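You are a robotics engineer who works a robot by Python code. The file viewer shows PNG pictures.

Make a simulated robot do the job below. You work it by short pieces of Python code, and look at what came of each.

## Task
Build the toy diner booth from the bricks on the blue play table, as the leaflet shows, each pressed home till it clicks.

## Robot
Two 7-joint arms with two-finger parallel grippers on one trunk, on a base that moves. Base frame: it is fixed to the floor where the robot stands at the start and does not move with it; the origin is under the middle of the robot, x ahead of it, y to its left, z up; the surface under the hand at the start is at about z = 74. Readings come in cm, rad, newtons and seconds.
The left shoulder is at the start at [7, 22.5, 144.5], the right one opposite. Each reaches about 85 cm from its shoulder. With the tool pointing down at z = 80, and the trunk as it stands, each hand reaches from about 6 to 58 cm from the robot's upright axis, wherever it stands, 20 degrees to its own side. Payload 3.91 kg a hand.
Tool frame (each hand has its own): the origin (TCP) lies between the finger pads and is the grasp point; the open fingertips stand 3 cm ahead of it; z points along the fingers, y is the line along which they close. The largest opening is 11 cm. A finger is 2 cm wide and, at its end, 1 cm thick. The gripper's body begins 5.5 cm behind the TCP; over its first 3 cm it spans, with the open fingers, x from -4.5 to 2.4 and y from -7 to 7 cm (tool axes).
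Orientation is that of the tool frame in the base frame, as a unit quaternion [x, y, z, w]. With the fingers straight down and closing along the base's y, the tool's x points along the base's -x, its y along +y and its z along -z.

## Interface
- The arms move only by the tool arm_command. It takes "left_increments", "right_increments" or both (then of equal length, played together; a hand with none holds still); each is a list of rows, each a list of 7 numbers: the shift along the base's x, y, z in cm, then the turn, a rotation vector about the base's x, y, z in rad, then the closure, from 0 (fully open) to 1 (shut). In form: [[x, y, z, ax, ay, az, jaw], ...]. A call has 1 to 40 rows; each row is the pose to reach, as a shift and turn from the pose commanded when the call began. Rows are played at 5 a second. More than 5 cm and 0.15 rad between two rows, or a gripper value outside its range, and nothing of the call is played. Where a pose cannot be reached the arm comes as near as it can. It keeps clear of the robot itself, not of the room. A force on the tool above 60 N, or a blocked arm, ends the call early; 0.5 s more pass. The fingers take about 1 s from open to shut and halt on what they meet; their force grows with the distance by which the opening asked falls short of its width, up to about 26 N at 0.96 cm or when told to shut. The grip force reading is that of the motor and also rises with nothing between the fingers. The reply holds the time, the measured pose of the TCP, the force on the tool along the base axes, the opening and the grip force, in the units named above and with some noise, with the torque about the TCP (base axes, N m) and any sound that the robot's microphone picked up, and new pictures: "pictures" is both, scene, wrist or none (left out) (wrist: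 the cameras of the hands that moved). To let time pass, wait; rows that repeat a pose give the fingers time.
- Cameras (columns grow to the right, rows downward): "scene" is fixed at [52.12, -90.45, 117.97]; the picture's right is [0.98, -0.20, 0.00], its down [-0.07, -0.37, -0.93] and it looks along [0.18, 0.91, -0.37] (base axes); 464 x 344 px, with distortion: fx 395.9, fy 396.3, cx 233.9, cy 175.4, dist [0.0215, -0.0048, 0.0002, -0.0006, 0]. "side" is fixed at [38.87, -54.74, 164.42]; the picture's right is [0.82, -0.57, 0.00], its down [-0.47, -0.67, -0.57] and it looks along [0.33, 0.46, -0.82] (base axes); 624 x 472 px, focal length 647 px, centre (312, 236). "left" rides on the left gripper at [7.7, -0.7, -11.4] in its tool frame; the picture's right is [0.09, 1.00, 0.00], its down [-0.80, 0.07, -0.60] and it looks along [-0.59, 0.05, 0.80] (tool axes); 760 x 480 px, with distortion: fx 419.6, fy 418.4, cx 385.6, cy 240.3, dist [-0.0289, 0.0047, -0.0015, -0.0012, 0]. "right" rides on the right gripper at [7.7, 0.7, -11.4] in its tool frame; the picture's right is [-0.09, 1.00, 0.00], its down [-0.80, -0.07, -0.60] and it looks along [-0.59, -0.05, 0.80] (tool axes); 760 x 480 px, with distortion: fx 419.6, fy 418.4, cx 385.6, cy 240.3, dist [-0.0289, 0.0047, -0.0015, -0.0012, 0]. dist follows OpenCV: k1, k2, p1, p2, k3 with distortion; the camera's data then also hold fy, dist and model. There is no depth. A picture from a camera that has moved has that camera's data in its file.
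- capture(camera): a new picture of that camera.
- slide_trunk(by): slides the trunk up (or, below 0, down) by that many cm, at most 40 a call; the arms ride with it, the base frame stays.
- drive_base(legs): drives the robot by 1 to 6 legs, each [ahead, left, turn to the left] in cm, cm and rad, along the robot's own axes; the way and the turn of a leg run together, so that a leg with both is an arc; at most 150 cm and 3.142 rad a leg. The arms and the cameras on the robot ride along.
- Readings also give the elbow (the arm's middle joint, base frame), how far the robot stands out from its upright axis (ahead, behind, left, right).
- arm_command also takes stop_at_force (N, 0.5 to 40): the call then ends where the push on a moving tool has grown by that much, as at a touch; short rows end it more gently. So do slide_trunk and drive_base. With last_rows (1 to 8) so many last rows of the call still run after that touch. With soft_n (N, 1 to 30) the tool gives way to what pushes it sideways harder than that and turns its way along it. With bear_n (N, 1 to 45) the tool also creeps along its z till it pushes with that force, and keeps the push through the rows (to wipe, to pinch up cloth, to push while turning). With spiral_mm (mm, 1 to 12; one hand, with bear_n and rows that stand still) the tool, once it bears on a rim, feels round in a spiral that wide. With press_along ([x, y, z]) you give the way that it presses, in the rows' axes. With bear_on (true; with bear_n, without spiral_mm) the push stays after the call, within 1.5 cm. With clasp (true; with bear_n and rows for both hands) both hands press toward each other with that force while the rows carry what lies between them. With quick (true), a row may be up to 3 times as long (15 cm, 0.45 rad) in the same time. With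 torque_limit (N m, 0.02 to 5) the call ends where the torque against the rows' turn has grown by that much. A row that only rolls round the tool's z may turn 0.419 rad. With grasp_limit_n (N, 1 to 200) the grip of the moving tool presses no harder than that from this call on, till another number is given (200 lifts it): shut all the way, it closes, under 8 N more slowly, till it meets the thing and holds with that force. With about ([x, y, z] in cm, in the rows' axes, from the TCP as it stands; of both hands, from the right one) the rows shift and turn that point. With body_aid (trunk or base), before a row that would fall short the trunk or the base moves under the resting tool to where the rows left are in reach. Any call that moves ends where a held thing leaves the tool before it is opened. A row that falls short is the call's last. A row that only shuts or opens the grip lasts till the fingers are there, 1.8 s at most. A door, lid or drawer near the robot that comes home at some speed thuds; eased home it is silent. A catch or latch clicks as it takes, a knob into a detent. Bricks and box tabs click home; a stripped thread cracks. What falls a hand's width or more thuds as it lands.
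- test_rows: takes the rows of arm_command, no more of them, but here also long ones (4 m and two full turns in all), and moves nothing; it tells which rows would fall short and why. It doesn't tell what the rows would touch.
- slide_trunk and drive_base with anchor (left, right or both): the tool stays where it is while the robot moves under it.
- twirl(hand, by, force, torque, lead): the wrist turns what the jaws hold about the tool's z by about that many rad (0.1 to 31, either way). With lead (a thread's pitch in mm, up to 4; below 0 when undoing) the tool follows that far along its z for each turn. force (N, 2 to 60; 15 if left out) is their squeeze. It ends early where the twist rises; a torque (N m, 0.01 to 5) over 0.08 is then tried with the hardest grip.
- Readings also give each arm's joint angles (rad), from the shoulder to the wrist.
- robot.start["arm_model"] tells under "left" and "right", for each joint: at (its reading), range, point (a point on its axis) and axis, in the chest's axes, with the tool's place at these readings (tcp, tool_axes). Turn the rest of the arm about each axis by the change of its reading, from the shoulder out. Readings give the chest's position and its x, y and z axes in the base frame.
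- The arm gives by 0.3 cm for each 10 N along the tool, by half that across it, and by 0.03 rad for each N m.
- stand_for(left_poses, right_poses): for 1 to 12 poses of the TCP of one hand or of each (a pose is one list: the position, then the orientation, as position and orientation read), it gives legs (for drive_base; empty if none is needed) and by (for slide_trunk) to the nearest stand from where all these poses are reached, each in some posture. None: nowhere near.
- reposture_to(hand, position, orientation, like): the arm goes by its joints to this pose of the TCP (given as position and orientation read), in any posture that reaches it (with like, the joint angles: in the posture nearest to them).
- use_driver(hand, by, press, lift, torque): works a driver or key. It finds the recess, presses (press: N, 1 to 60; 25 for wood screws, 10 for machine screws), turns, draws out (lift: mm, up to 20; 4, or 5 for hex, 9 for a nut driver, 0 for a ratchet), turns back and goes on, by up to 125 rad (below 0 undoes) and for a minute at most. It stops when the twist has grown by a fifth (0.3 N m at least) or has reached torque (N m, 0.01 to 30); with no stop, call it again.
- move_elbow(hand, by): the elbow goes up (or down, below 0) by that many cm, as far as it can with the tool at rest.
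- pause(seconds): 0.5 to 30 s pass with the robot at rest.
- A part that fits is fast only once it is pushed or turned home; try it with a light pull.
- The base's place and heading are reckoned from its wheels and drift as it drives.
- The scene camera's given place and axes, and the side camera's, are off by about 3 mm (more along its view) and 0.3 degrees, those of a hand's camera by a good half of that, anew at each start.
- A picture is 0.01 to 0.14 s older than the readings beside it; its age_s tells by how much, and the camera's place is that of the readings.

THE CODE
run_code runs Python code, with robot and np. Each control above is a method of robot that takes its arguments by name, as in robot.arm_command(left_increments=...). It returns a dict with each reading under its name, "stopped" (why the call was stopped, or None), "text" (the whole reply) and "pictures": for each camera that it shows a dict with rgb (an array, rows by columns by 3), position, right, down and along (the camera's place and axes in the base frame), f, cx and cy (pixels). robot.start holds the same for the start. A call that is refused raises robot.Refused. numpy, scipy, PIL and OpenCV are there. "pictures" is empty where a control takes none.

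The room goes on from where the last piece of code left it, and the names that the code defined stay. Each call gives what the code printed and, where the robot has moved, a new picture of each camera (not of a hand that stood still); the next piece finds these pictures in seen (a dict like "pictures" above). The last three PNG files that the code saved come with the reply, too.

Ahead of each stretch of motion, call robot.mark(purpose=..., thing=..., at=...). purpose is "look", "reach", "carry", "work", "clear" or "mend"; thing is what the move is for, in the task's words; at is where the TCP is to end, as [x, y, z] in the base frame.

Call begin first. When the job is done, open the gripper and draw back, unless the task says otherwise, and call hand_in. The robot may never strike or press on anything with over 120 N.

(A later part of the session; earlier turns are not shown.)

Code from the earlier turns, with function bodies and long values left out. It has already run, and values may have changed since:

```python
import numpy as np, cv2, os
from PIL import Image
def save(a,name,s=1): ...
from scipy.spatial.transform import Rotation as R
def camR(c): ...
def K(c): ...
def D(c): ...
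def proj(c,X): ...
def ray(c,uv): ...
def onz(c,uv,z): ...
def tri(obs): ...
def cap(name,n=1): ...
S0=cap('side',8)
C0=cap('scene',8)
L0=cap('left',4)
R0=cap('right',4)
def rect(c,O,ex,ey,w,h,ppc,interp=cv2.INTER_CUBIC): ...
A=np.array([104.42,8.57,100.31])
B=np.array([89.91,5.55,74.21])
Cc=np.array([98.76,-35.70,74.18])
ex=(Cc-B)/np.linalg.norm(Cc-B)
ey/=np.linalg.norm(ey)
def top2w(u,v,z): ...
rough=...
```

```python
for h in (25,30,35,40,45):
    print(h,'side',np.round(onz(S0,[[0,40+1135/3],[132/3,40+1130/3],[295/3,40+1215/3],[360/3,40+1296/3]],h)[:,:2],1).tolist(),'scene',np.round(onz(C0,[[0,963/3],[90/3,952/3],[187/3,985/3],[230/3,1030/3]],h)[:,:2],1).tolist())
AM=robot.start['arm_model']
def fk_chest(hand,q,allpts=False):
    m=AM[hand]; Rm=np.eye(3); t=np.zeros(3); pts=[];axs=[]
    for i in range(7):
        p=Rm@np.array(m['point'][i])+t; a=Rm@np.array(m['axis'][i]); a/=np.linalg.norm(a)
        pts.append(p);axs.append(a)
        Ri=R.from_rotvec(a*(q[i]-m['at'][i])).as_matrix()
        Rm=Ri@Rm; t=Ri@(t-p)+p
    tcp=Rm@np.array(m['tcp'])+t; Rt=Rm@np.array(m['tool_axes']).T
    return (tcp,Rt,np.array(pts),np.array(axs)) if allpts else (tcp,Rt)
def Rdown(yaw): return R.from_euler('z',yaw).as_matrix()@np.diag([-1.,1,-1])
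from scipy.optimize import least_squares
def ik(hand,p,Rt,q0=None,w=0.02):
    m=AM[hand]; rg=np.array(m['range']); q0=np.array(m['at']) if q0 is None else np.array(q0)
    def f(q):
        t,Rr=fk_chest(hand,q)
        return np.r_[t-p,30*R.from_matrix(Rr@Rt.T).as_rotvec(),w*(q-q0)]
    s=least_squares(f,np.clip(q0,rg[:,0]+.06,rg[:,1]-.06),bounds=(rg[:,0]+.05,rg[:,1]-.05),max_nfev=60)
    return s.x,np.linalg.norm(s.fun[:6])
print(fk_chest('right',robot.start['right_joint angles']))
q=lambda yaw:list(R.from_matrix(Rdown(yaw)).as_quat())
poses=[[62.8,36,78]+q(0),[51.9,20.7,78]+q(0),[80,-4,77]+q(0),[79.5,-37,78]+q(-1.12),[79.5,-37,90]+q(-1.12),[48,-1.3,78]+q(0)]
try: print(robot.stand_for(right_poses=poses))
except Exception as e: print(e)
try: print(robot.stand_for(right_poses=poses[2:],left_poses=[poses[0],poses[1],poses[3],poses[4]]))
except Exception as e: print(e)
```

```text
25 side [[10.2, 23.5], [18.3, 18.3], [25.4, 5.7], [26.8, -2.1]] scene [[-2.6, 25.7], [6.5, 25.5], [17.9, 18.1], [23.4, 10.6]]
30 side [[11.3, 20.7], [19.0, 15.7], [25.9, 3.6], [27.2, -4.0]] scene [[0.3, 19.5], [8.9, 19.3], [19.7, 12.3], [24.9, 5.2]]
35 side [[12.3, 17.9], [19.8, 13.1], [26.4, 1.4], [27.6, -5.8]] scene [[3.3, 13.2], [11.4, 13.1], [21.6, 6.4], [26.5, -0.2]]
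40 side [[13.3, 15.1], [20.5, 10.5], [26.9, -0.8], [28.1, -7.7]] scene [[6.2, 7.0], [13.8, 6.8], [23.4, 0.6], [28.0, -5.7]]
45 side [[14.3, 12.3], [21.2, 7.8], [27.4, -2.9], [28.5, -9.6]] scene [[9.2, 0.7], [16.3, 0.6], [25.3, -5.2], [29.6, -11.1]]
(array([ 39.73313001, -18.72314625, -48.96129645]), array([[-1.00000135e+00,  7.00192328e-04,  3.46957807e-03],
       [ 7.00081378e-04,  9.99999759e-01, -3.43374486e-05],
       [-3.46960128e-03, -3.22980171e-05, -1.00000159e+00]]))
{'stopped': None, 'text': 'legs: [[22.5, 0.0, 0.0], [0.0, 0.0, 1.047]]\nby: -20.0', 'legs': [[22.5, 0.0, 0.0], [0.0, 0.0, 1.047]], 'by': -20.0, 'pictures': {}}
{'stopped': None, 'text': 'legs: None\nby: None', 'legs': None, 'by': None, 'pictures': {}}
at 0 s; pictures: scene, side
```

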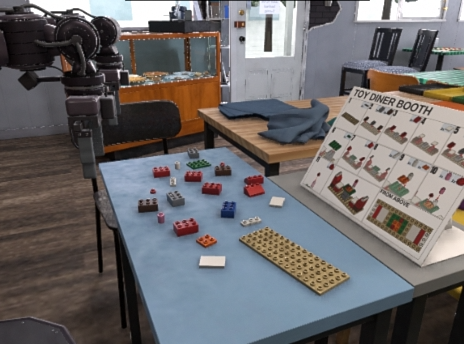

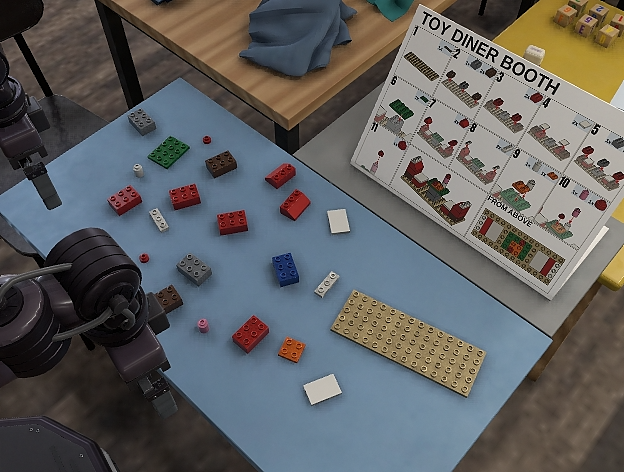

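```python
import time
pick={'grayA':(62.8,36,0),'green':(63.6,26.7,20),'rr1':(71,25.2,-30),'brownA':(69.9,18.1,-90),'redA':(51.9,20.7,-85),'redB':(60.8,15.2,-105),'w13A':(55,13.9,0),'brownB':(48,-1.3,-90),'tileA':(60.2,-26.9,-100),'tileB':(80,-4,-30),'slopeA':(77.4,9.4,-80),'p0':(70.9,-19.4,-64),'pc':(75.1,-28.1,-64),'p13':(79.5,-37.5,-64)}
def evalstand(hand,x,y,h,dz,names,zs=(77.2,92),verbose=False):
    Rb=R.from_euler('z',h).as_matrix(); o=np.array([x,y,144.5+dz]); worst=9;out=[]
    rg=np.array(AM[hand]['range'])
    for n in names:
        px,py,yw=pick[n]
        for z in zs:
            p=Rb.T@(np.array([px,py,z])-o); Rt=Rb.T@Rdown(np.radians(yw))
            qq,e=ik(hand,p,Rt)
            mg=np.min(np.minimum(qq-rg[:,0],rg[:,1]-qq))
            el=Rb@fk_chest(hand,qq,True)[2][3]+o
            if verbose: print(n,z,np.round(qq,2),'err %.2f'%e,'elbow',np.round(el))
            out.append((e,mg,n))
    return max(out)[0::2],min((o[1],o[2]) for o in out)
t=time.time()
for st in [(22,0,60,-20),(20,0,45,-20),(24,0,30,-20),(26,-3,30,-22),(26,-3,45,-15)]:
    print(st,evalstand('right',st[0],st[1],np.radians(st[2]),st[3],pick.keys()))
print(time.time()-t)
evalstand('right',22,-2,np.radians(45),-20,pick.keys(),verbose=True)
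```

```text
(22, 0, 60, -20) ((np.float64(9.815903246263398), 'brownB'), (np.float64(0.050000000000000044), 'tileA'))
(20, 0, 45, -20) ((np.float64(6.013272089552463), 'brownB'), (np.float64(0.050000000000000266), 'brownB'))
(24, 0, 30, -20) ((np.float64(4.058751676519592), 'brownB'), (np.float64(0.050000000000000044), 'tileA'))
(26, -3, 30, -22) ((np.float64(4.810757389933696), 'brownB'), (np.float64(0.050000000000000044), 'grayA'))
(26, -3, 45, -15) ((np.float64(2.6646136257320094), 'tileA'), (np.float64(0.050000000000000044), 'tileA'))
20.11964440345764
grayA 77.2 [ 0.51 -0.24 -0.36  0.96  0.29 -1.51  0.92] err 0.00 elbow [ 48.   3. 100.]
grayA 92 [ 0.59 -0.18 -0.45  1.3   0.33 -1.92  0.95] err 0.00 elbow [ 51.   4. 101.]
green 77.2 [ 0.23 -0.07 -0.34  1.39  0.23 -1.64  0.55] err 0.00 elbow [47. -5. 96.]
green 92 [ 0.3  -0.09 -0.29  1.69 -0.   -1.96  0.74] err 1.82 elbow [48. -3. 97.]
rr1 77.2 [ 0.36 -0.07 -0.23  1.23  0.56 -1.6   0.99] err 0.00 elbow [50. -3. 97.]
rr1 92 [ 0.41 -0.06 -0.14  1.57 -0.   -1.96  1.46] err 1.01 elbow [51. -2. 98.]
brownA 77.2 [ 0.22  0.03 -0.3   1.42  1.03 -1.68  1.62] err 0.00 elbow [49. -7. 96.]
brownA 92 [ 0.18 -0.01 -0.07  1.84  0.   -1.96  2.42] err 2.59 elbow [48. -8. 95.]
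redA 77.2 [ 0.08  0.11 -0.82  1.68  1.04 -1.73  2.05] err 0.00 elbow [ 47. -12.  95.]
redA 92 [-0.04  0.02 -0.52  2.08 -0.   -1.96  2.79] err 3.16 elbow [ 43. -13.  94.]
redB 77.2 [ 0.01  0.16 -0.54  1.72  1.09 -1.73  2.08] err 0.00 elbow [ 47. -14.  95.]
redB 92 [-0.1   0.02 -0.21  2.13  0.   -1.96  2.83] err 3.16 elbow [ 42. -14.  94.]
w13A 77.2 [-0.22  0.15 -0.46  1.92  0.38 -1.66  0.89] err 0.00 elbow [ 42. -19.  95.]
w13A 92 [-0.22  0.08 -0.35  2.27  0.   -1.96  1.14] err 2.90 elbow [ 41. -18.  95.]
brownB 77.2 [-0.67  0.27 -0.56  2.23  1.3  -1.42  1.66] err 0.00 elbow [ 36. -30. 101.]
brownB 92 [ 0.15  0.89 -1.31  2.46  1.42 -1.96  2.35] err 5.64 elbow [ 61. -26. 105.]
tileA 77.2 [-0.3  -0.35  1.01  2.05  1.13 -1.65  0.36] err 0.00 elbow [ 31. -12.  97.]
tileA 92 [-0.45 -0.35  1.05  2.46  0.57 -1.96  0.94] err 1.94 elbow [ 28. -15.  98.]
tileB 77.2 [ 0.01  0.05  0.44  1.64  0.38 -1.68  0.49] err 0.00 elbow [ 46. -13.  95.]
tileB 92 [ 0.06  0.04  0.54  1.96  0.   -1.96  0.76] err 2.98 elbow [ 47. -12.  95.]
slopeA 77.2 [ 0.17  0.08  0.    1.46  0.85 -1.68  1.32] err 0.00 elbow [ 49. -10.  95.]
slopeA 92 [ 0.18  0.04  0.21  1.84  0.   -1.96  1.97] err 2.59 elbow [49. -9. 95.]
p0 77.2 [-0.23 -0.17  0.8   1.93  0.56 -1.67  0.53] err 0.00 elbow [ 36. -15.  95.]
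p0 92 [-0.15 -0.22  0.98  2.29  0.   -1.96  0.9 ] err 2.80 elbow [ 37. -12.  95.]
pc 77.2 [-0.08 -0.03  1.08  1.73  0.48 -1.68  0.35] err 0.00 elbow [ 42. -15.  95.]
pc 92 [-0.01 -0.02  1.22  2.06  0.   -1.96  0.69] err 3.15 elbow [ 44. -14.  94.]
p13 77.2 [ 0.03  0.22  1.29  1.42  0.35 -1.64  0.26] err 0.00 elbow [ 50. -18.  96.]
p13 92 [ 0.06  0.28  1.36  1.72  0.   -1.96  0.53] err 2.04 elbow [ 51. -19.  96.]
at 0 s; pictures: none, as the robot has not moved
```

```python
def rod(a,th):
    Kx=np.array([[0,-a[2],a[1]],[a[2],0,-a[0]],[-a[1],a[0],0]]); return np.eye(3)+np.sin(th)*Kx+(1-np.cos(th))*Kx@Kx
AMn={h:{k:np.array(v,float) for k,v in AM[h].items()} for h in AM}
for h in AMn: AMn[h]['axis']/=np.linalg.norm(AMn[h]['axis'],axis=1,keepdims=True)
def fk_chest(hand,q,allpts=False):
    m=AMn[hand]; Rm=np.eye(3); t=np.zeros(3); pts=np.zeros((7,3));axs=np.zeros((7,3))
    for i in range(7):
        p=Rm@m['point'][i]+t; a=Rm@m['axis'][i]; pts[i]=p;axs[i]=a
        Ri=rod(a,q[i]-m['at'][i]); Rm=Ri@Rm; t=Ri@(t-p)+p
    tcp=Rm@m['tcp']+t; Rt=Rm@m['tool_axes'].T
    return (tcp,Rt,pts,axs) if allpts else (tcp,Rt)
def ik(hand,p,Rt,q0=None,it=40,mg=0.08):
    m=AMn[hand]; lo=m['range'][:,0]+mg; hi=m['range'][:,1]-mg; mid=(lo+hi)/2; half=(hi-lo)/2
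    q=np.clip(m['at'].copy() if q0 is None else np.array(q0,float),lo,hi)
    for k in range(it):
        t,Rr,pts,axs=fk_chest(hand,q,True)
        e=np.r_[p-t,30*cv2.Rodrigues(Rt@Rr.T)[0].ravel()]
        J=np.r_[np.cross(axs,t-pts).T,30*axs.T]
        s=(q-mid)/half; W=np.diag(1/(1+20*s**8))
        Jp=W@J.T@np.linalg.inv(J@W@J.T+2*np.eye(6))
        dq=Jp@e+(np.eye(7)-Jp@J)@(-0.15*s**7)*(k<it-8)
        dq*=min(1,0.3/(np.abs(dq).max()+1e-9)); q=np.clip(q+dq,lo,hi)
    t,Rr=fk_chest(hand,q); e=np.r_[p-t,30*cv2.Rodrigues(Rt@Rr.T)[0].ravel()]
    return q,np.linalg.norm(e)
t=time.time();res=[]
names=['grayA','rr1','redA','brownB','tileA','tileB','p0','p13']
for x in (22,26,30):
  for y in (-8,-3,2):
    for h in (12,25,40,55):
      for dz in (-6,-11,-16):
        r=evalstand('right',x,y,np.radians(h),dz,names,zs=(77.2,88))
        res.append((round(r[0][0],2),r[0][1],round(r[1][0],2),r[1][1],x,y,h,dz))
res.sort(key=lambda r:(round(r[0],1),-r[2]))
for r in res[:20]: print(r)
print(time.time()-t)
```

```text
(np.float64(0.0), 'brownB', np.float64(0.18), 'tileA', 22, 2, 40, -11)
(np.float64(0.04), 'brownB', np.float64(0.08), 'brownB', 22, -8, 55, -16)
(np.float64(0.0), 'brownB', np.float64(0.08), 'tileA', 26, 2, 40, -11)
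(np.float64(0.51), 'grayA', np.float64(0.08), 'grayA', 22, 2, 40, -6)
(np.float64(0.82), 'tileA', np.float64(0.08), 'tileA', 22, -3, 55, -11)
(np.float64(0.77), 'p0', np.float64(0.08), 'p0', 30, 2, 55, -6)
(np.float64(1.3), 'tileA', np.float64(0.08), 'tileA', 22, -3, 55, -6)
(np.float64(1.86), 'grayA', np.float64(0.09), 'grayA', 26, -8, 55, -6)
(np.float64(1.93), 'tileA', np.float64(0.08), 'tileA', 22, -8, 55, -11)
(np.float64(2.48), 'brownB', np.float64(0.08), 'brownB', 22, 2, 40, -16)
(np.float64(2.65), 'tileA', np.float64(0.08), 'tileA', 22, -3, 40, -16)
(np.float64(2.74), 'brownB', np.float64(0.08), 'brownB', 22, 2, 55, -6)
(np.float64(2.7), 'tileA', np.float64(0.08), 'tileA', 26, 2, 40, -6)
(np.float64(3.1), 'brownB', np.float64(0.08), 'brownB', 22, 2, 55, -11)
(np.float64(3.16), 'tileA', np.float64(0.08), 'tileA', 26, -3, 55, -6)
(np.float64(3.58), 'tileA', np.float64(0.08), 'p0', 26, -8, 55, -16)
(np.float64(3.73), 'brownB', np.float64(0.08), 'tileA', 22, -3, 55, -16)
(np.float64(3.73), 'brownB', np.float64(0.08), 'tileA', 26, 2, 40, -16)
(np.float64(3.77), 'brownB', np.float64(0.08), 'p0', 30, 2, 40, -16)
(np.float64(3.91), 'p0', np.float64(0.08), 'p0', 30, -3, 55, -6)
41.667351484298706
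at 0 s; pictures: none, as the robot has not moved
```

```python
def ikbest(hand,p,Rt):
    m=AMn[hand]; best=None
    az=np.arctan2(p[1]-m['point'][1][1],p[0]-6.65)*(1 if hand=='right' else -1)
    for q0 in ([0,0.1,-az,1.6,0,-1.6,0],[0.2,0.4,-az-0.3,1.4,0.5,-1.6,0]):
        q0=np.array(q0,float); 
        t,Rr=fk_chest(hand,q0); d=Rr.T@Rt; q0[6]=np.clip(np.arctan2(d[1,0],d[0,0])*np.sign(m['axis'][6]@m['tool_axes'][2]),-2.8,2.8)
        qq,e=ik(hand,p,Rt,q0,it=25,mg=0.03)
        mg=np.min(np.minimum(qq-m['range'][:,0],m['range'][:,1]-qq))
        sc=mg-e
        if best is None or sc>best[0]: best=(sc,qq,e,mg)
    return best
def evalstand(hand,x,y,h,dz,names,zs=(77.2,88),verbose=False):
    Rb=R.from_euler('z',h).as_matrix(); o=np.array([x,y,144.5+dz]); out=[]
    for n in names:
        px,py,yw=pick[n]
        for z in zs:
            p=Rb.T@(np.array([px,py,z])-o); Rt=Rb.T@Rdown(np.radians(yw))
            sc,qq,e,mg=ikbest(hand,p,Rt)
            el=fk_chest(hand,qq,True)[2][3]
            if verbose: print(n,z,np.round(qq,2),'err %.2f'%e,'elbow(chest)',np.round(el))
            out.append((round(float(sc),2),n,z))
    return min(out)
t=time.time();res=[]
for x in (16,19,22,25):
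  for y in (-2,1,4):
    for h in (25,33,41):
      for dz in (-11,-14,-17):
        res.append((evalstand('right',x,y,np.radians(h),dz,['grayA','brownB','tileA','p0','p13']),x,y,h,dz))
res.sort(key=lambda r:-r[0][0])
for r in res[:12]: print(r)
res=[]
for x in (24,27,30):
  for y in (-6,-11,-16):
    for h in (-25,-12,0):
      for dz in (-11,-15):
        a=evalstand('left',x,y,np.radians(h),dz,['grayA','rr1','redA','p0','pc'])
        b=evalstand('right',x,y,np.radians(h),dz,['slopeA','brownB','tileA','p13'])
        res.append((min(a,b),x,y,h,dz))
res.sort(key=lambda r:-r[0][0])
for r in res[:8]: print(r)
print(time.time()-t)
```

```text
((0.22, 'brownB', 88), 16, 4, 41, -11)
((0.21, 'brownB', 88), 19, 1, 41, -11)
((0.19, 'brownB', 88), 19, 4, 41, -11)
((0.17, 'tileA', 88), 22, 1, 41, -11)
((0.16, 'brownB', 88), 16, 1, 41, -14)
((0.16, 'brownB', 88), 22, 4, 41, -11)
((0.15, 'grayA', 77.2), 16, 4, 33, -14)
((0.15, 'grayA', 77.2), 22, 4, 33, -11)
((0.15, 'grayA', 88), 25, 4, 33, -11)
((0.14, 'brownB', 88), 19, 4, 33, -14)
((0.13, 'brownB', 88), 16, 4, 41, -14)
((0.13, 'grayA', 77.2), 19, -2, 41, -14)
((-15.72, 'slopeA', 77.2), 30, -11, 0, -15)
((-16.08, 'pc', 77.2), 30, -6, 0, -15)
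((-17.65, 'slopeA', 77.2), 30, -6, -12, -15)
((-18.13, 'slopeA', 77.2), 30, -11, 0, -11)
((-18.5, 'slopeA', 77.2), 27, -11, 0, -15)
((-18.73, 'pc', 77.2), 27, -6, 0, -15)
((-19.0, 'pc', 77.2), 30, -6, 0, -11)
((-19.15, 'slopeA', 77.2), 24, -11, 0, -11)
61.94782900810242
at 0 s; pictures: none, as the robot has not moved
```

```python
save(R0['rgb'][100:310,360:680],'a.png',5)
save(L0['rgb'][130:320,250:580],'b.png',5)
print([ (np.round(r['pictures']['right']['position'],3),np.round(r['pictures']['right']['along'],4)) for r in [robot.capture(camera='right') for i in range(5)]])
r=robot.capture(camera='right'); print(r.keys()); print(r['text'])
```

```text
[(array([ 32.53, -18.08, 106.68]), array([ 0.5919, -0.0526, -0.8043])), (array([ 32.53, -18.08, 106.68]), array([ 0.5919, -0.0526, -0.8043])), (array([ 32.53, -18.08, 106.68]), array([ 0.5919, -0.0526, -0.8043])), (array([ 32.53, -18.08, 106.68]), array([ 0.5919, -0.0526, -0.8043])), (array([ 32.53, -18.08, 106.68]), array([ 0.5919, -0.0526, -0.8043]))]
dict_keys(['stopped', 'text', 'taken', 'pictures'])
taken
at 0 s; pictures: a.png, b.png
```

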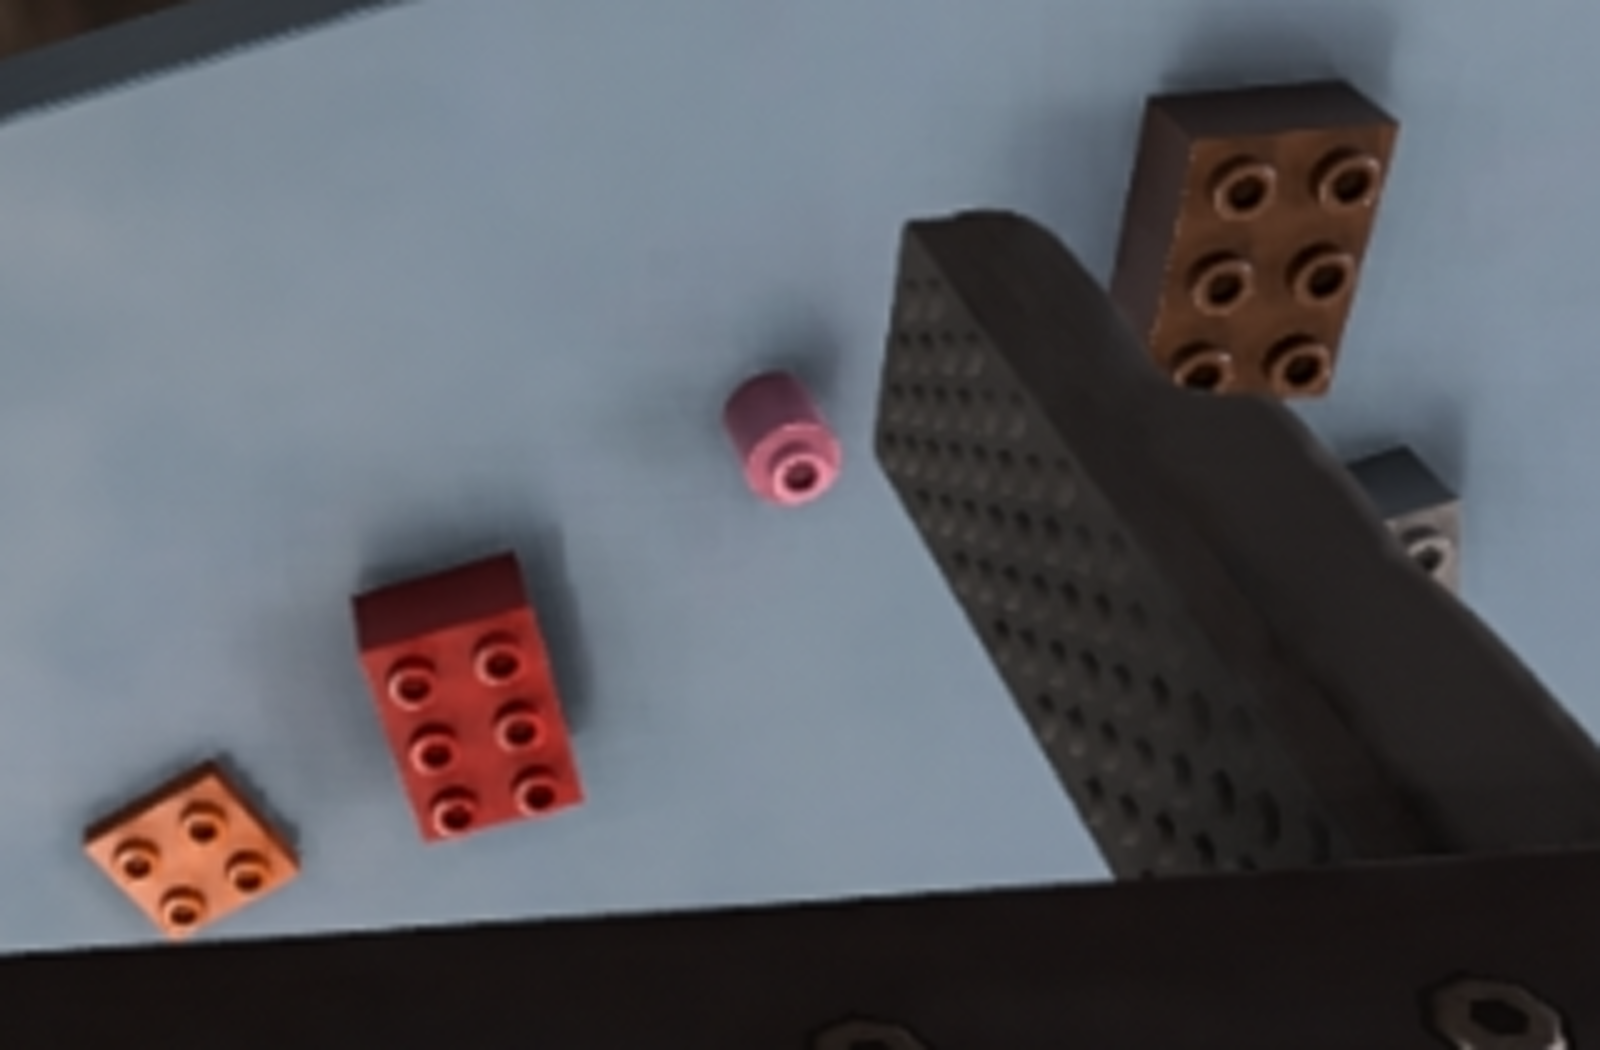

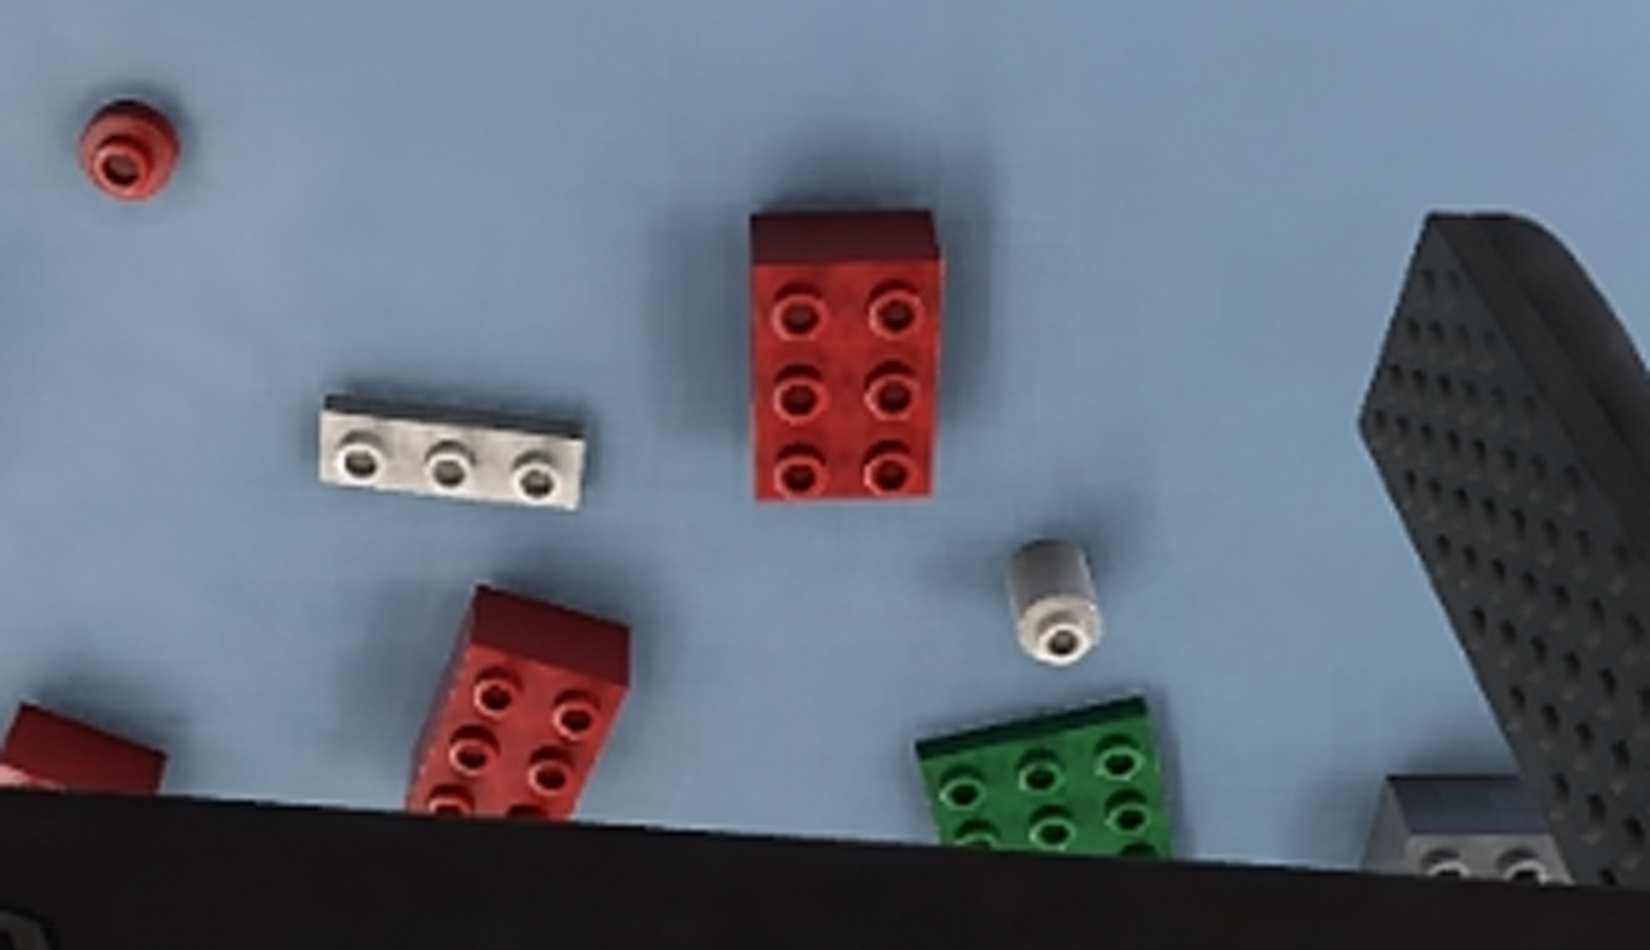

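```python
from scipy.ndimage import map_coordinates, gaussian_filter, gaussian_filter1d
PIT=1.6; HB=1.92; HP=0.64; SH=0.36; SRO=0.48; SRI=0.29; GAP=0.02
def T4(p=(0,0,0),Rm=None,yaw=0.):
    T=np.eye(4); T[:3,:3]=R.from_euler('z',yaw).as_matrix() if Rm is None else Rm; T[:3,3]=p; return T
def app(T,X): return np.asarray(X,float)@T[:3,:3].T+T[:3,3]
inv=np.linalg.inv
def mk(kind,nx=1,ny=1,h=HB):
    m=dict(kind=kind,nx=nx,ny=ny,h=h); a=nx*PIT/2-GAP; b=ny*PIT/2-GAP; m['a']=a; m['b']=b
    st=[((i-(nx-1)/2)*PIT,(j-(ny-1)/2)*PIT) for i in range(nx) for j in range(ny)]
    if kind=='tile': st=[]
    if kind=='slope': st=[s for s in st if s[0]<0]
    m['studs']=st; return m
TYPES={'b23':mk('box',2,3,HB),'tile':mk('tile',2,3,HP),'p34':mk('box',4,3,HP),'p22':mk('box',2,2,HP),'p13':mk('box',1,3,HP),'slope':mk('slope',2,3,HB),'rb':mk('round',1,1,HB),'rp':mk('round',1,1,HP),'base':mk('box',14,5,HP)}
LIP=0.36
def edges(m,camloc,step=0.16,studs=True):
    P=[];Tn=[];Pol=[];Cl=[]   # Cl: 0 top edge,1 vertical,2 bottom,3 stud inner,4 stud outer
    def seg(p,q,cl):
        p=np.array(p,float);q=np.array(q,float);L=np.linalg.norm(q-p);n=max(2,int(L/step))
        for s in np.linspace(0.12/L,1-0.12/L,n): P.append(p+(q-p)*s);Tn.append((q-p)/L);Pol.append(0);Cl.append(cl)
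    def circ(x,y,z,r,n,pol,cl):
        for t in np.arange(n)*2*np.pi/n: P.append([x+r*np.cos(t),y+r*np.sin(t),z]);Tn.append([-np.sin(t),np.cos(t),0]);Pol.append(pol);Cl.append(cl)
    a,b,h=m['a'],m['b'],m['h']
    if m['kind']=='round':
        circ(0,0,h,a,36,0,0); circ(0,0,0,a,36,0,2)
        d=np.hypot(*camloc[:2]); 
        if d>a*1.2:
            t0=np.arctan2(camloc[1],camloc[0]); dt=np.arccos(a/d)
            for t in (t0+dt,t0-dt): seg([a*np.cos(t),a*np.sin(t),0],[a*np.cos(t),a*np.sin(t),h],1)
    elif m['kind']=='slope':
        pr=[(-a,0),(-a,h),(0,h),(a,LIP),(a,0)]
        for k,(x,z) in enumerate(pr): seg([x,-b,z],[x,b,z],2 if z==0 else 0)
        for y in (-b,b):
            for k in range(5):
                p,q=pr[k],pr[(k+1)%5]; seg([p[0],y,p[1]],[q[0],y,q[1]],[1,0,0,1,2][k])
    else:
        cs=[(-a,-b),(a,-b),(a,b),(-a,b)]
        for k in range(4):
            p,q=cs[k],cs[(k+1)%4]; seg([*p,h],[*q,h],0); seg([*p,0],[*q,0],2); seg([*p,0],[*p,h],1)
    if studs:
        for x,y in m['studs']: circ(x,y,h+SH,SRI,12,1,3); circ(x,y,h+SH,SRO,12,-1,4)
    return np.array(P),np.array(Tn),np.array(Pol),np.array(Cl)
def hit_planes(o,d,planes):   # convex: n.x<=c ; ray o+t d, t in (eps,1)
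    lo=np.full(len(o),1e-3);hi=np.ones(len(o))
    for n,c in planes:
        dn=d@n; on=c-o@n
        with np.errstate(divide='ignore',invalid='ignore'): t=on/dn
        hi=np.where(dn>1e-12,np.minimum(hi,t),hi); lo=np.where(dn<-1e-12,np.maximum(lo,t),lo); hi=np.where((np.abs(dn)<=1e-12)&(on<0),-1,hi)
    return lo<hi
def boxpl(lo,hi):
    E=np.eye(3); return [(E[k],hi[k]) for k in range(3)]+[(-E[k],-lo[k]) for k in range(3)]
def hit_cyl(o,d,cx,cy,r,z0,z1):
    ox=o[:,0]-cx;oy=o[:,1]-cy;A=d[:,0]**2+d[:,1]**2+1e-12;B=ox*d[:,0]+oy*d[:,1];Cq=ox*ox+oy*oy-r*r;di=B*B-A*Cq
    s=np.sqrt(np.maximum(di,0));lo=(-B-s)/A;hi=(-B+s)/A
    ta=(z0-o[:,2])/d[:,2];tb=(z1-o[:,2])/d[:,2]
    return (di>0)&(np.maximum(np.maximum(lo,np.minimum(ta,tb)),1e-3)<np.minimum(np.minimum(hi,np.maximum(ta,tb)),1))
def occl(m,T,X,cam,e=-0.015,es=0.04):
    Ti=inv(T); o=app(Ti,X); d=app(Ti,cam)-o; a,b,h=m['a']+e,m['b']+e,m['h']+e
    if m['kind']=='round': H=hit_cyl(o,d,0,0,a,-e,h)
    else:
        pl=boxpl([-a,-b,-e],[a,b,h])
        if m['kind']=='slope':
            n=np.array([m['h']-LIP,0,m['a']]);n/=np.linalg.norm(n); pl.append((n,n[2]*m['h']+e))
        H=hit_planes(o,d,pl)
    for x,y in m['studs']: H|=hit_cyl(o,d,x,y,SRO+es,m['h'],m['h']+SH-0.01)
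    return H
def hand_occl(c,X):
    if 'tool' not in c: return np.zeros(len(X),bool)
    Ti=inv(c['tool']); o=app(Ti,X); d=app(Ti,c['position'])-o; g=c['gap']/2
    H=hit_planes(o,d,boxpl([-4.5,-7.2,-9],[2.6,7.2,-5.3]))
    for s in (1,-1):
        for (z0,z1,th,w) in ((-6,0.0,2.3,1.3),(0,3.1,1.35,1.15)):
            ys=sorted([s*(g-0.1),s*(g+th)]); H|=hit_planes(o,d,boxpl([-w,ys[0],z0],[w,ys[1],z1]))
    return H
def samples(c,objs,others=(),use=(0,1,2,3,4),step=0.16):
    # objs: [(type,T world)], returns visible world samples
    out=[];cam=np.array(c['position']);H,W=c['rgb'].shape[:2]
    for k,(ty,T) in enumerate(objs):
        m=TYPES[ty];P,Tn,Pol,Cl=edges(m,app(inv(T),cam),step); X=app(T,P); V=Tn@T[:3,:3].T
        ok=np.isin(Cl,use)&((X-cam)@np.array(c['along'])>2)
        uv=proj(c,X); ok&=(uv[:,0]>4)&(uv[:,0]<W-5)&(uv[:,1]>4)&(uv[:,1]<H-5)
        X,V,Pol,Cl=X[ok],V[ok],Pol[ok],Cl[ok]
        if len(X)==0: continue
        ok=~occl(m,T,X,cam)&~hand_occl(c,X)
        for k2,(t2,T2) in enumerate(list(objs)+list(others)):
            if k2!=k: ok&=~occl(TYPES[t2],T2,X,cam,e=0.05 if k2<len(objs) else 0.12,es=0.08)
        out.append((X[ok],V[ok],Pol[ok],Cl[ok]))
    return [np.concatenate(z) for z in zip(*out)]
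def imf(c,s=0):
    key='_im%.1f'%s
    if key not in c:
        im=np.sqrt(np.asarray(c.get('f32',c['rgb']),np.float32)+4)*16
        c[key]=gaussian_filter(im,(s,s,0)) if s else im
    return c[key]
def samp(im,uv):
    sh=uv.shape[:-1]; u=uv.reshape(-1,2).astype(np.float32); n=len(u); w=1024; pad=(-n)%w
    u=np.r_[u,np.zeros((pad,2),np.float32)].reshape(-1,w,2)
    return cv2.remap(im,u[...,0],u[...,1],cv2.INTER_CUBIC,borderMode=cv2.BORDER_REPLICATE).reshape(-1,im.shape[2])[:n].reshape(sh+(im.shape[2],))
def normals(c,X,V):
    uv=proj(c,X); t=proj(c,X+0.02*V)-uv; t/=np.linalg.norm(t,axis=1,keepdims=True)+1e-12
    n=np.c_[-t[:,1],t[:,0]]   # for ccw circles seen from above this points outward
    return uv,n
def search(c,X,V,Pol,rng):
    uv,n=normals(c,X,V); s=np.arange(-rng-1.5,rng+1.51,0.25)
    t=np.c_[n[:,1],-n[:,0]]
    pr=sum(samp(imf(c),uv[:,None]+s[None,:,None]*n[:,None]+k*t[:,None]) for k in (-.6,0,.6))/3
    g=gaussian_filter1d(pr,2.0,axis=1,order=1)*4
    G=np.where(Pol[:,None]==0,np.linalg.norm(g,axis=2),np.maximum(Pol[:,None]*g.sum(2)/1.73,0))
    pk=np.zeros_like(G,bool); pk[:,1:-1]=(G[:,1:-1]>=G[:,:-2])&(G[:,1:-1]>G[:,2:]); pk&=(np.abs(s)<=rng)[None]
    sc=np.where(pk,G*np.exp(-0.5*(s/(rng*0.7))**2)[None],0); i=sc.argmax(1); r=np.arange(len(i)); i=np.clip(i,1,len(s)-2)
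    a,b,d=G[r,i-1],G[r,i],G[r,i+1]; off=s[i]+0.25*np.clip(0.5*(a-d)/(a-2*b+d-1e-9),-1,1)
    w=np.where(sc[r,i]>0,np.clip((b-3)/14,0,1),0)
    return uv+off[:,None]*n,n,w,off
def dT(x,C):  # x: tx,ty,tz,rx,ry,rz about centre C (world axes)
    Rm=R.from_rotvec(x[3:]).as_matrix(); return T4(C+x[:3]-Rm@C,Rm)
def coarse(c,ty,T,others=(),rxy=1.2,ryaw=0.15,st=0.12):
    X,V,Pol,Cl=samples(c,[(ty,T)],others,step=0.3); C=T[:3,3]
    im=imf(c,1.0); gx=cv2.Sobel(im,cv2.CV_32F,1,0,ksize=1)/2; gy=cv2.Sobel(im,cv2.CV_32F,0,1,ksize=1)/2
    g=np.arange(-rxy,rxy+1e-6,st); dd=np.array([(a,b,0) for a in g for b in g]); best=(-1,)
    for yw in (np.arange(-ryaw,ryaw+1e-6,0.04) if ryaw>0 else [0]):
        M=dT(np.array([0,0,0,0,0,yw]),C); X2=app(M,X); uv0,n=normals(c,X2,V@M[:3,:3].T)
        uv=proj(c,X2[None]+dd[:,None]); gg=samp(gx,uv)*n[None,:,0:1]+samp(gy,uv)*n[None,:,1:2]
        G=np.where(Pol[None]==0,np.linalg.norm(gg,axis=2),Pol[None]*gg.sum(2)/1.73); sc=np.tanh(G/18).mean(1); i=sc.argmax()
        if sc[i]>best[0]: best=(sc[i],dT(np.r_[dd[i],0,0,yw],C)@T)
    return best[1],best[0]
def fit(c,objs,others=(),dof=(0,1,5),rngs=(3,2,1.5,1.2),use=(0,1,2,3,4),C=None,prior=None):
    # rigid fit of a group; returns correction M (world), info
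    M=np.eye(4); C=objs[0][1][:3,3].copy() if C is None else np.array(C,float); dof=list(dof); x=np.zeros(6)
    for rg in rngs:
        X,V,Pol,Cl=samples(c,[(t,M@T) for t,T in objs],others,use)
        tg,n,w,off=search(c,X,V,Pol,rg); X0=app(inv(M),X)
        def f(y):
            z=np.zeros(6); z[dof]=y; r=np.sqrt(w)*((proj(c,app(dT(z,C),X0))-tg)*n).sum(1)
            return r if prior is None else np.r_[r,np.repeat(y/np.array(prior)*0.1,100)]
        s=least_squares(f,x[dof],loss='soft_l1',f_scale=0.3,x_scale=[1 if k<3 else .3 for k in dof]); x[dof]=s.x; M=dT(x,C)
    r=((proj(c,app(M,X0))-tg)*n).sum(1); g=w>0.3
    return M,dict(n=int(g.sum()),N=len(w),med=round(float(np.median(np.abs(r[g]))),2),x=np.round(x,3),X=app(M,X0),tg=tg,nr=n,w=w,Cl=Cl,r=r)
def overlay(c,objs,name,others=(),s=5,pad=25,box=None):
    X,V,Pol,Cl=samples(c,objs,others,step=0.12); uv=proj(c,X); H,W=c['rgb'].shape[:2]
    u0,v0=np.maximum(uv.min(0)-pad,0).astype(int); u1,v1=np.minimum(uv.max(0)+pad,[W,H]).astype(int)
    if box: u0,v0,u1,v1=box
    s=min(s,1300/(u1-u0),1000/(v1-v0))
    im=cv2.resize(c['rgb'][v0:v1,u0:u1],None,fx=s,fy=s,interpolation=cv2.INTER_CUBIC)
    for p in uv: cv2.circle(im,(int(((p[0]-u0+.5)*s-.5)*16),int(((p[1]-v0+.5)*s-.5)*16)),18,(0,255,0),-1,cv2.LINE_AA,4)
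    if name: Image.fromarray(im).save(name)
    return im
def pose(T): return np.round(np.r_[T[:3,3],np.degrees(np.arctan2(T[1,0],T[0,0]))],2)
ZT=74.0
# yaw = direction of part's local x (across / the model's i direction)
init={'grayA':('b23',62.8,36,3),'green':('p34',63.6,26.7,22),'rr1':('rp',71,25.2,0),'brownA':('b23',69.9,18.1,-92),'wround':('rb',56.9,25.3,0),'redA':('b23',51.9,20.7,-84),'redB':('b23',60.8,15.2,-106),'redC':('b23',64.8,5.8,-113),
'w13A':('p13',55,13.9,0),'rr2':('rp',49.4,8.2,0),'grayB':('b23',55,1.2,16),'brownB':('b23',48,-1.3,-90),'pink':('rb',51,-8.5,0),'redD':('b23',56.2,-13.6,-77),'orange':('p22',60.1,-19.2,-57),'tileA':('tile',60.2,-26.9,-101),'tileB':('tile',80,-4,-33),'w13B':('p13',71,-13,-73),'slopeA':('slope',77.5,10.2,100),'slopeB':('slope',75.6,2.8,-68),'blue':('b23',66.9,-7.2,-16),'base':('base',75.1,-28.1,-64.4)}
PS={}
for k,(ty,x,y,yw) in init.items():
    T=T4((x,y,ZT),yaw=np.radians(yw)); rd=TYPES[ty]['kind']=='round'
    T,sc=coarse(S0,ty,T,rxy=0.6,ryaw=0 if rd else (0.16 if ty!='base' else 0.0))
    M,inf=fit(S0,[(ty,T)],dof=(0,1) if rd else (0,1,5),rngs=(2,1.5,1)); PS[k]=(ty,M@T); print(k,pose(M@T),round(sc,2),inf['n'],inf['N'],inf['med'])
overlay(S0,list(PS.values()),'a.png');
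```

```text
grayA [62.9  36.29 74.    4.46] 0.34 292 316 0.18
green [63.67 27.07 74.   20.02] 0.35 459 497 0.2
rr1 [70.99 25.62 74.    0.  ] 0.64 75 82 0.24
brownA [ 69.92  18.36  74.   -92.77] 0.39 285 318 0.21
wround [56.87 25.57 74.    0.  ] 0.49 95 98 0.19
redA [ 51.9   20.89  74.   -83.59] 0.42 284 318 0.2
redB [  60.87   15.51   74.   -105.16] 0.45 304 317 0.19
redC [  64.81    5.91   74.   -112.86] 0.42 280 302 0.2
w13A [54.94 14.07 74.   -3.02] 0.56 181 196 0.19
rr2 [49.27  8.51 74.    0.  ] 0.68 80 88 0.24
grayB [54.89  1.47 74.   15.31] 0.4 306 324 0.15
brownB [ 48.14  -1.09  74.   -90.75] 0.3 215 325 0.22
pink [51.06 -8.31 74.    0.  ] 0.57 102 104 0.17
redD [ 56.25 -13.66  74.   -76.13] 0.48 310 324 0.2
orange [ 60.09 -19.14  74.   -59.03] 0.52 216 222 0.19
tileA [  60.21  -26.92   74.   -102.98] 0.91 156 156 0.12
tileB [ 80.    -3.98  74.   -26.67] 0.87 156 156 0.18
w13B [ 71.09 -12.9   74.   -71.99] 0.58 184 198 0.2
slopeA [ 77.43  10.28  74.   100.54] 0.53 261 277 0.25
slopeB [ 75.73   2.87  74.   -69.62] 0.56 244 267 0.23
blue [ 66.98  -7.12  74.   -17.59] 0.44 302 324 0.18
base [ 75.32 -28.03  74.   -64.02] 0.46 2121 2207 0.18
at 0 s; pictures: a.png
```

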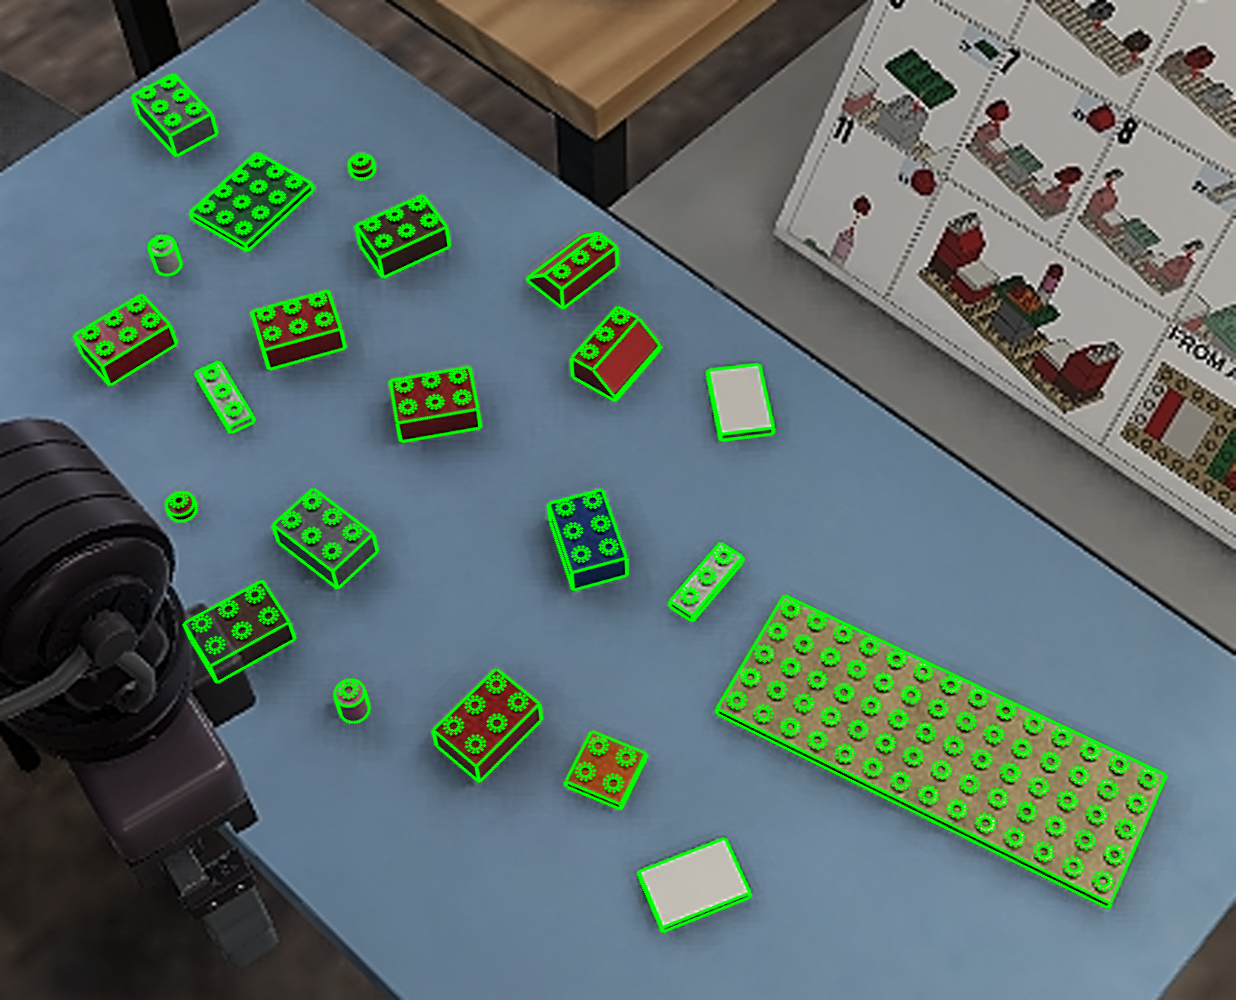

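```python
def toolT(r,hand='right'): return T4(r[hand+'_position'],R.from_quat(r[hand+'_orientation']).as_matrix())
def camT(c): return T4(c['position'],camR(c).T)
for h,c in (('right',R0),('left',L0)):
    c['tool']=toolT(robot.start,h); c['gap']=robot.start[h+'_finger_gap']; print(np.round(inv(c['tool'])@camT(c),4))
for c,names,nm in ((R0,['brownB','pink','redD','orange'],'a.png'),(L0,['redA','w13A','rr2','wround','redB','brownB','pink','green'],'b.png')):
    ob=[]
    for k in names:
        ty,T=PS[k]; rd=TYPES[ty]['kind']=='round'
        T2,sc=coarse(c,ty,T,rxy=0.8,ryaw=0)
        M,inf=fit(c,[(ty,T2)],dof=(0,1) if rd else (0,1,5)); ob.append((ty,M@T2)); 
        print(k,pose(M@T2),np.round(pose(M@T2)-pose(T),2),inf['n'],inf['N'],inf['med'],[round(float(np.median(inf['r'][(inf['Cl']==q)&(inf['w']>.3)])),2) for q in range(5) if ((inf['Cl']==q)&(inf['w']>.3)).any()])
    overlay(c,ob[:5],nm)
for c in (R0,L0):
    print(np.round(proj(c,app(c['tool'],[[1,5.5,3],[-1,5.5,3],[1,-5.5,3],[-1,-5.5,3]])),1))
print(360+908/5-.5,100+222/5-.5,360+877/5-.5,100+455/5-.5)
```

```text
[[-8.49000e-02 -8.00200e-01 -5.93600e-01  7.70400e+00]
 [ 9.96400e-01 -6.88000e-02 -4.98000e-02  6.42000e-01]
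 [-1.00000e-03 -5.95700e-01  8.03200e-01 -1.13159e+01]
 [ 0.00000e+00  0.00000e+00  0.00000e+00  1.00000e+00]]
[[ 8.83000e-02 -8.00400e-01 -5.93000e-01  7.78280e+00]
 [ 9.96100e-01  7.18000e-02  5.14000e-02 -6.87200e-01]
 [ 1.50000e-03 -5.95200e-01  8.03600e-01 -1.14159e+01]
 [ 0.00000e+00  0.00000e+00  0.00000e+00  1.00000e+00]]
brownB [ 48.24  -1.31  74.   -89.89] [ 0.1  -0.22  0.    0.86] 222 229 0.23 [0.13, -0.21, 0.21, 0.18, 0.03]
pink [51.14 -8.47 74.    0.  ] [ 0.08 -0.16  0.    0.  ] 80 89 0.29 [-0.26, 0.16, 0.2, 0.24, 0.01]
redD [ 56.36 -13.8   74.   -76.14] [ 0.11 -0.14  0.   -0.01] 286 296 0.25 [0.08, -0.41, 0.04, 0.28, -0.04]
orange [ 60.18 -19.29  74.   -59.73] [ 0.09 -0.15  0.   -0.7 ] 85 88 0.33 [-0.34, 0.33, 0.24, 0.48, 0.01]
redA [ 52.13  20.59  74.   -82.85] [ 0.23 -0.3   0.    0.74] 316 325 0.21 [0.13, 0.09, -0.0, -0.08, 0.11]
w13A [55.17 13.76 74.   -2.43] [ 0.23 -0.31  0.    0.59] 189 191 0.18 [-0.11, -0.07, -0.04, 0.07, 0.17]
rr2 [49.53  8.2  74.    0.  ] [ 0.26 -0.31  0.    0.  ] 85 88 0.2 [-0.0, -0.12, 0.2, -0.03, 0.51]
wround [57.12 25.36 74.    0.  ] [ 0.25 -0.21  0.    0.  ] 96 99 0.19 [-0.16, -0.0, 0.15, 0.06, 0.02]
redB [  61.13   15.23   74.   -104.86] [ 0.26 -0.28  0.    0.3 ] 84 85 0.12 [-0.15, -0.01, 0.1, 0.2]
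brownB [ 48.36  -1.45  74.   -89.75] [ 0.22 -0.36  0.    1.  ] 253 289 0.15 [-0.03, 0.04, -0.12, 0.12, 0.66]
pink [51.29 -8.66 74.    0.  ] [ 0.23 -0.35  0.    0.  ] 97 98 0.23 [0.06, 0.07, 0.04, 0.01, 0.28]
green [63.95 26.9  74.   21.76] [ 0.28 -0.17  0.    1.74] 27 27 0.12 [-0.13, 0.07, 0.01]
[[533.3 144.6]
 [527.2 192.1]
 [238.  167.8]
 [252.4 212.2]]
[[532.  169.4]
 [517.7 213.3]
 [239.2 145.2]
 [245.2 192.4]]
541.1 143.9 534.9 190.5
at 0 s; pictures: a.png, b.png
```

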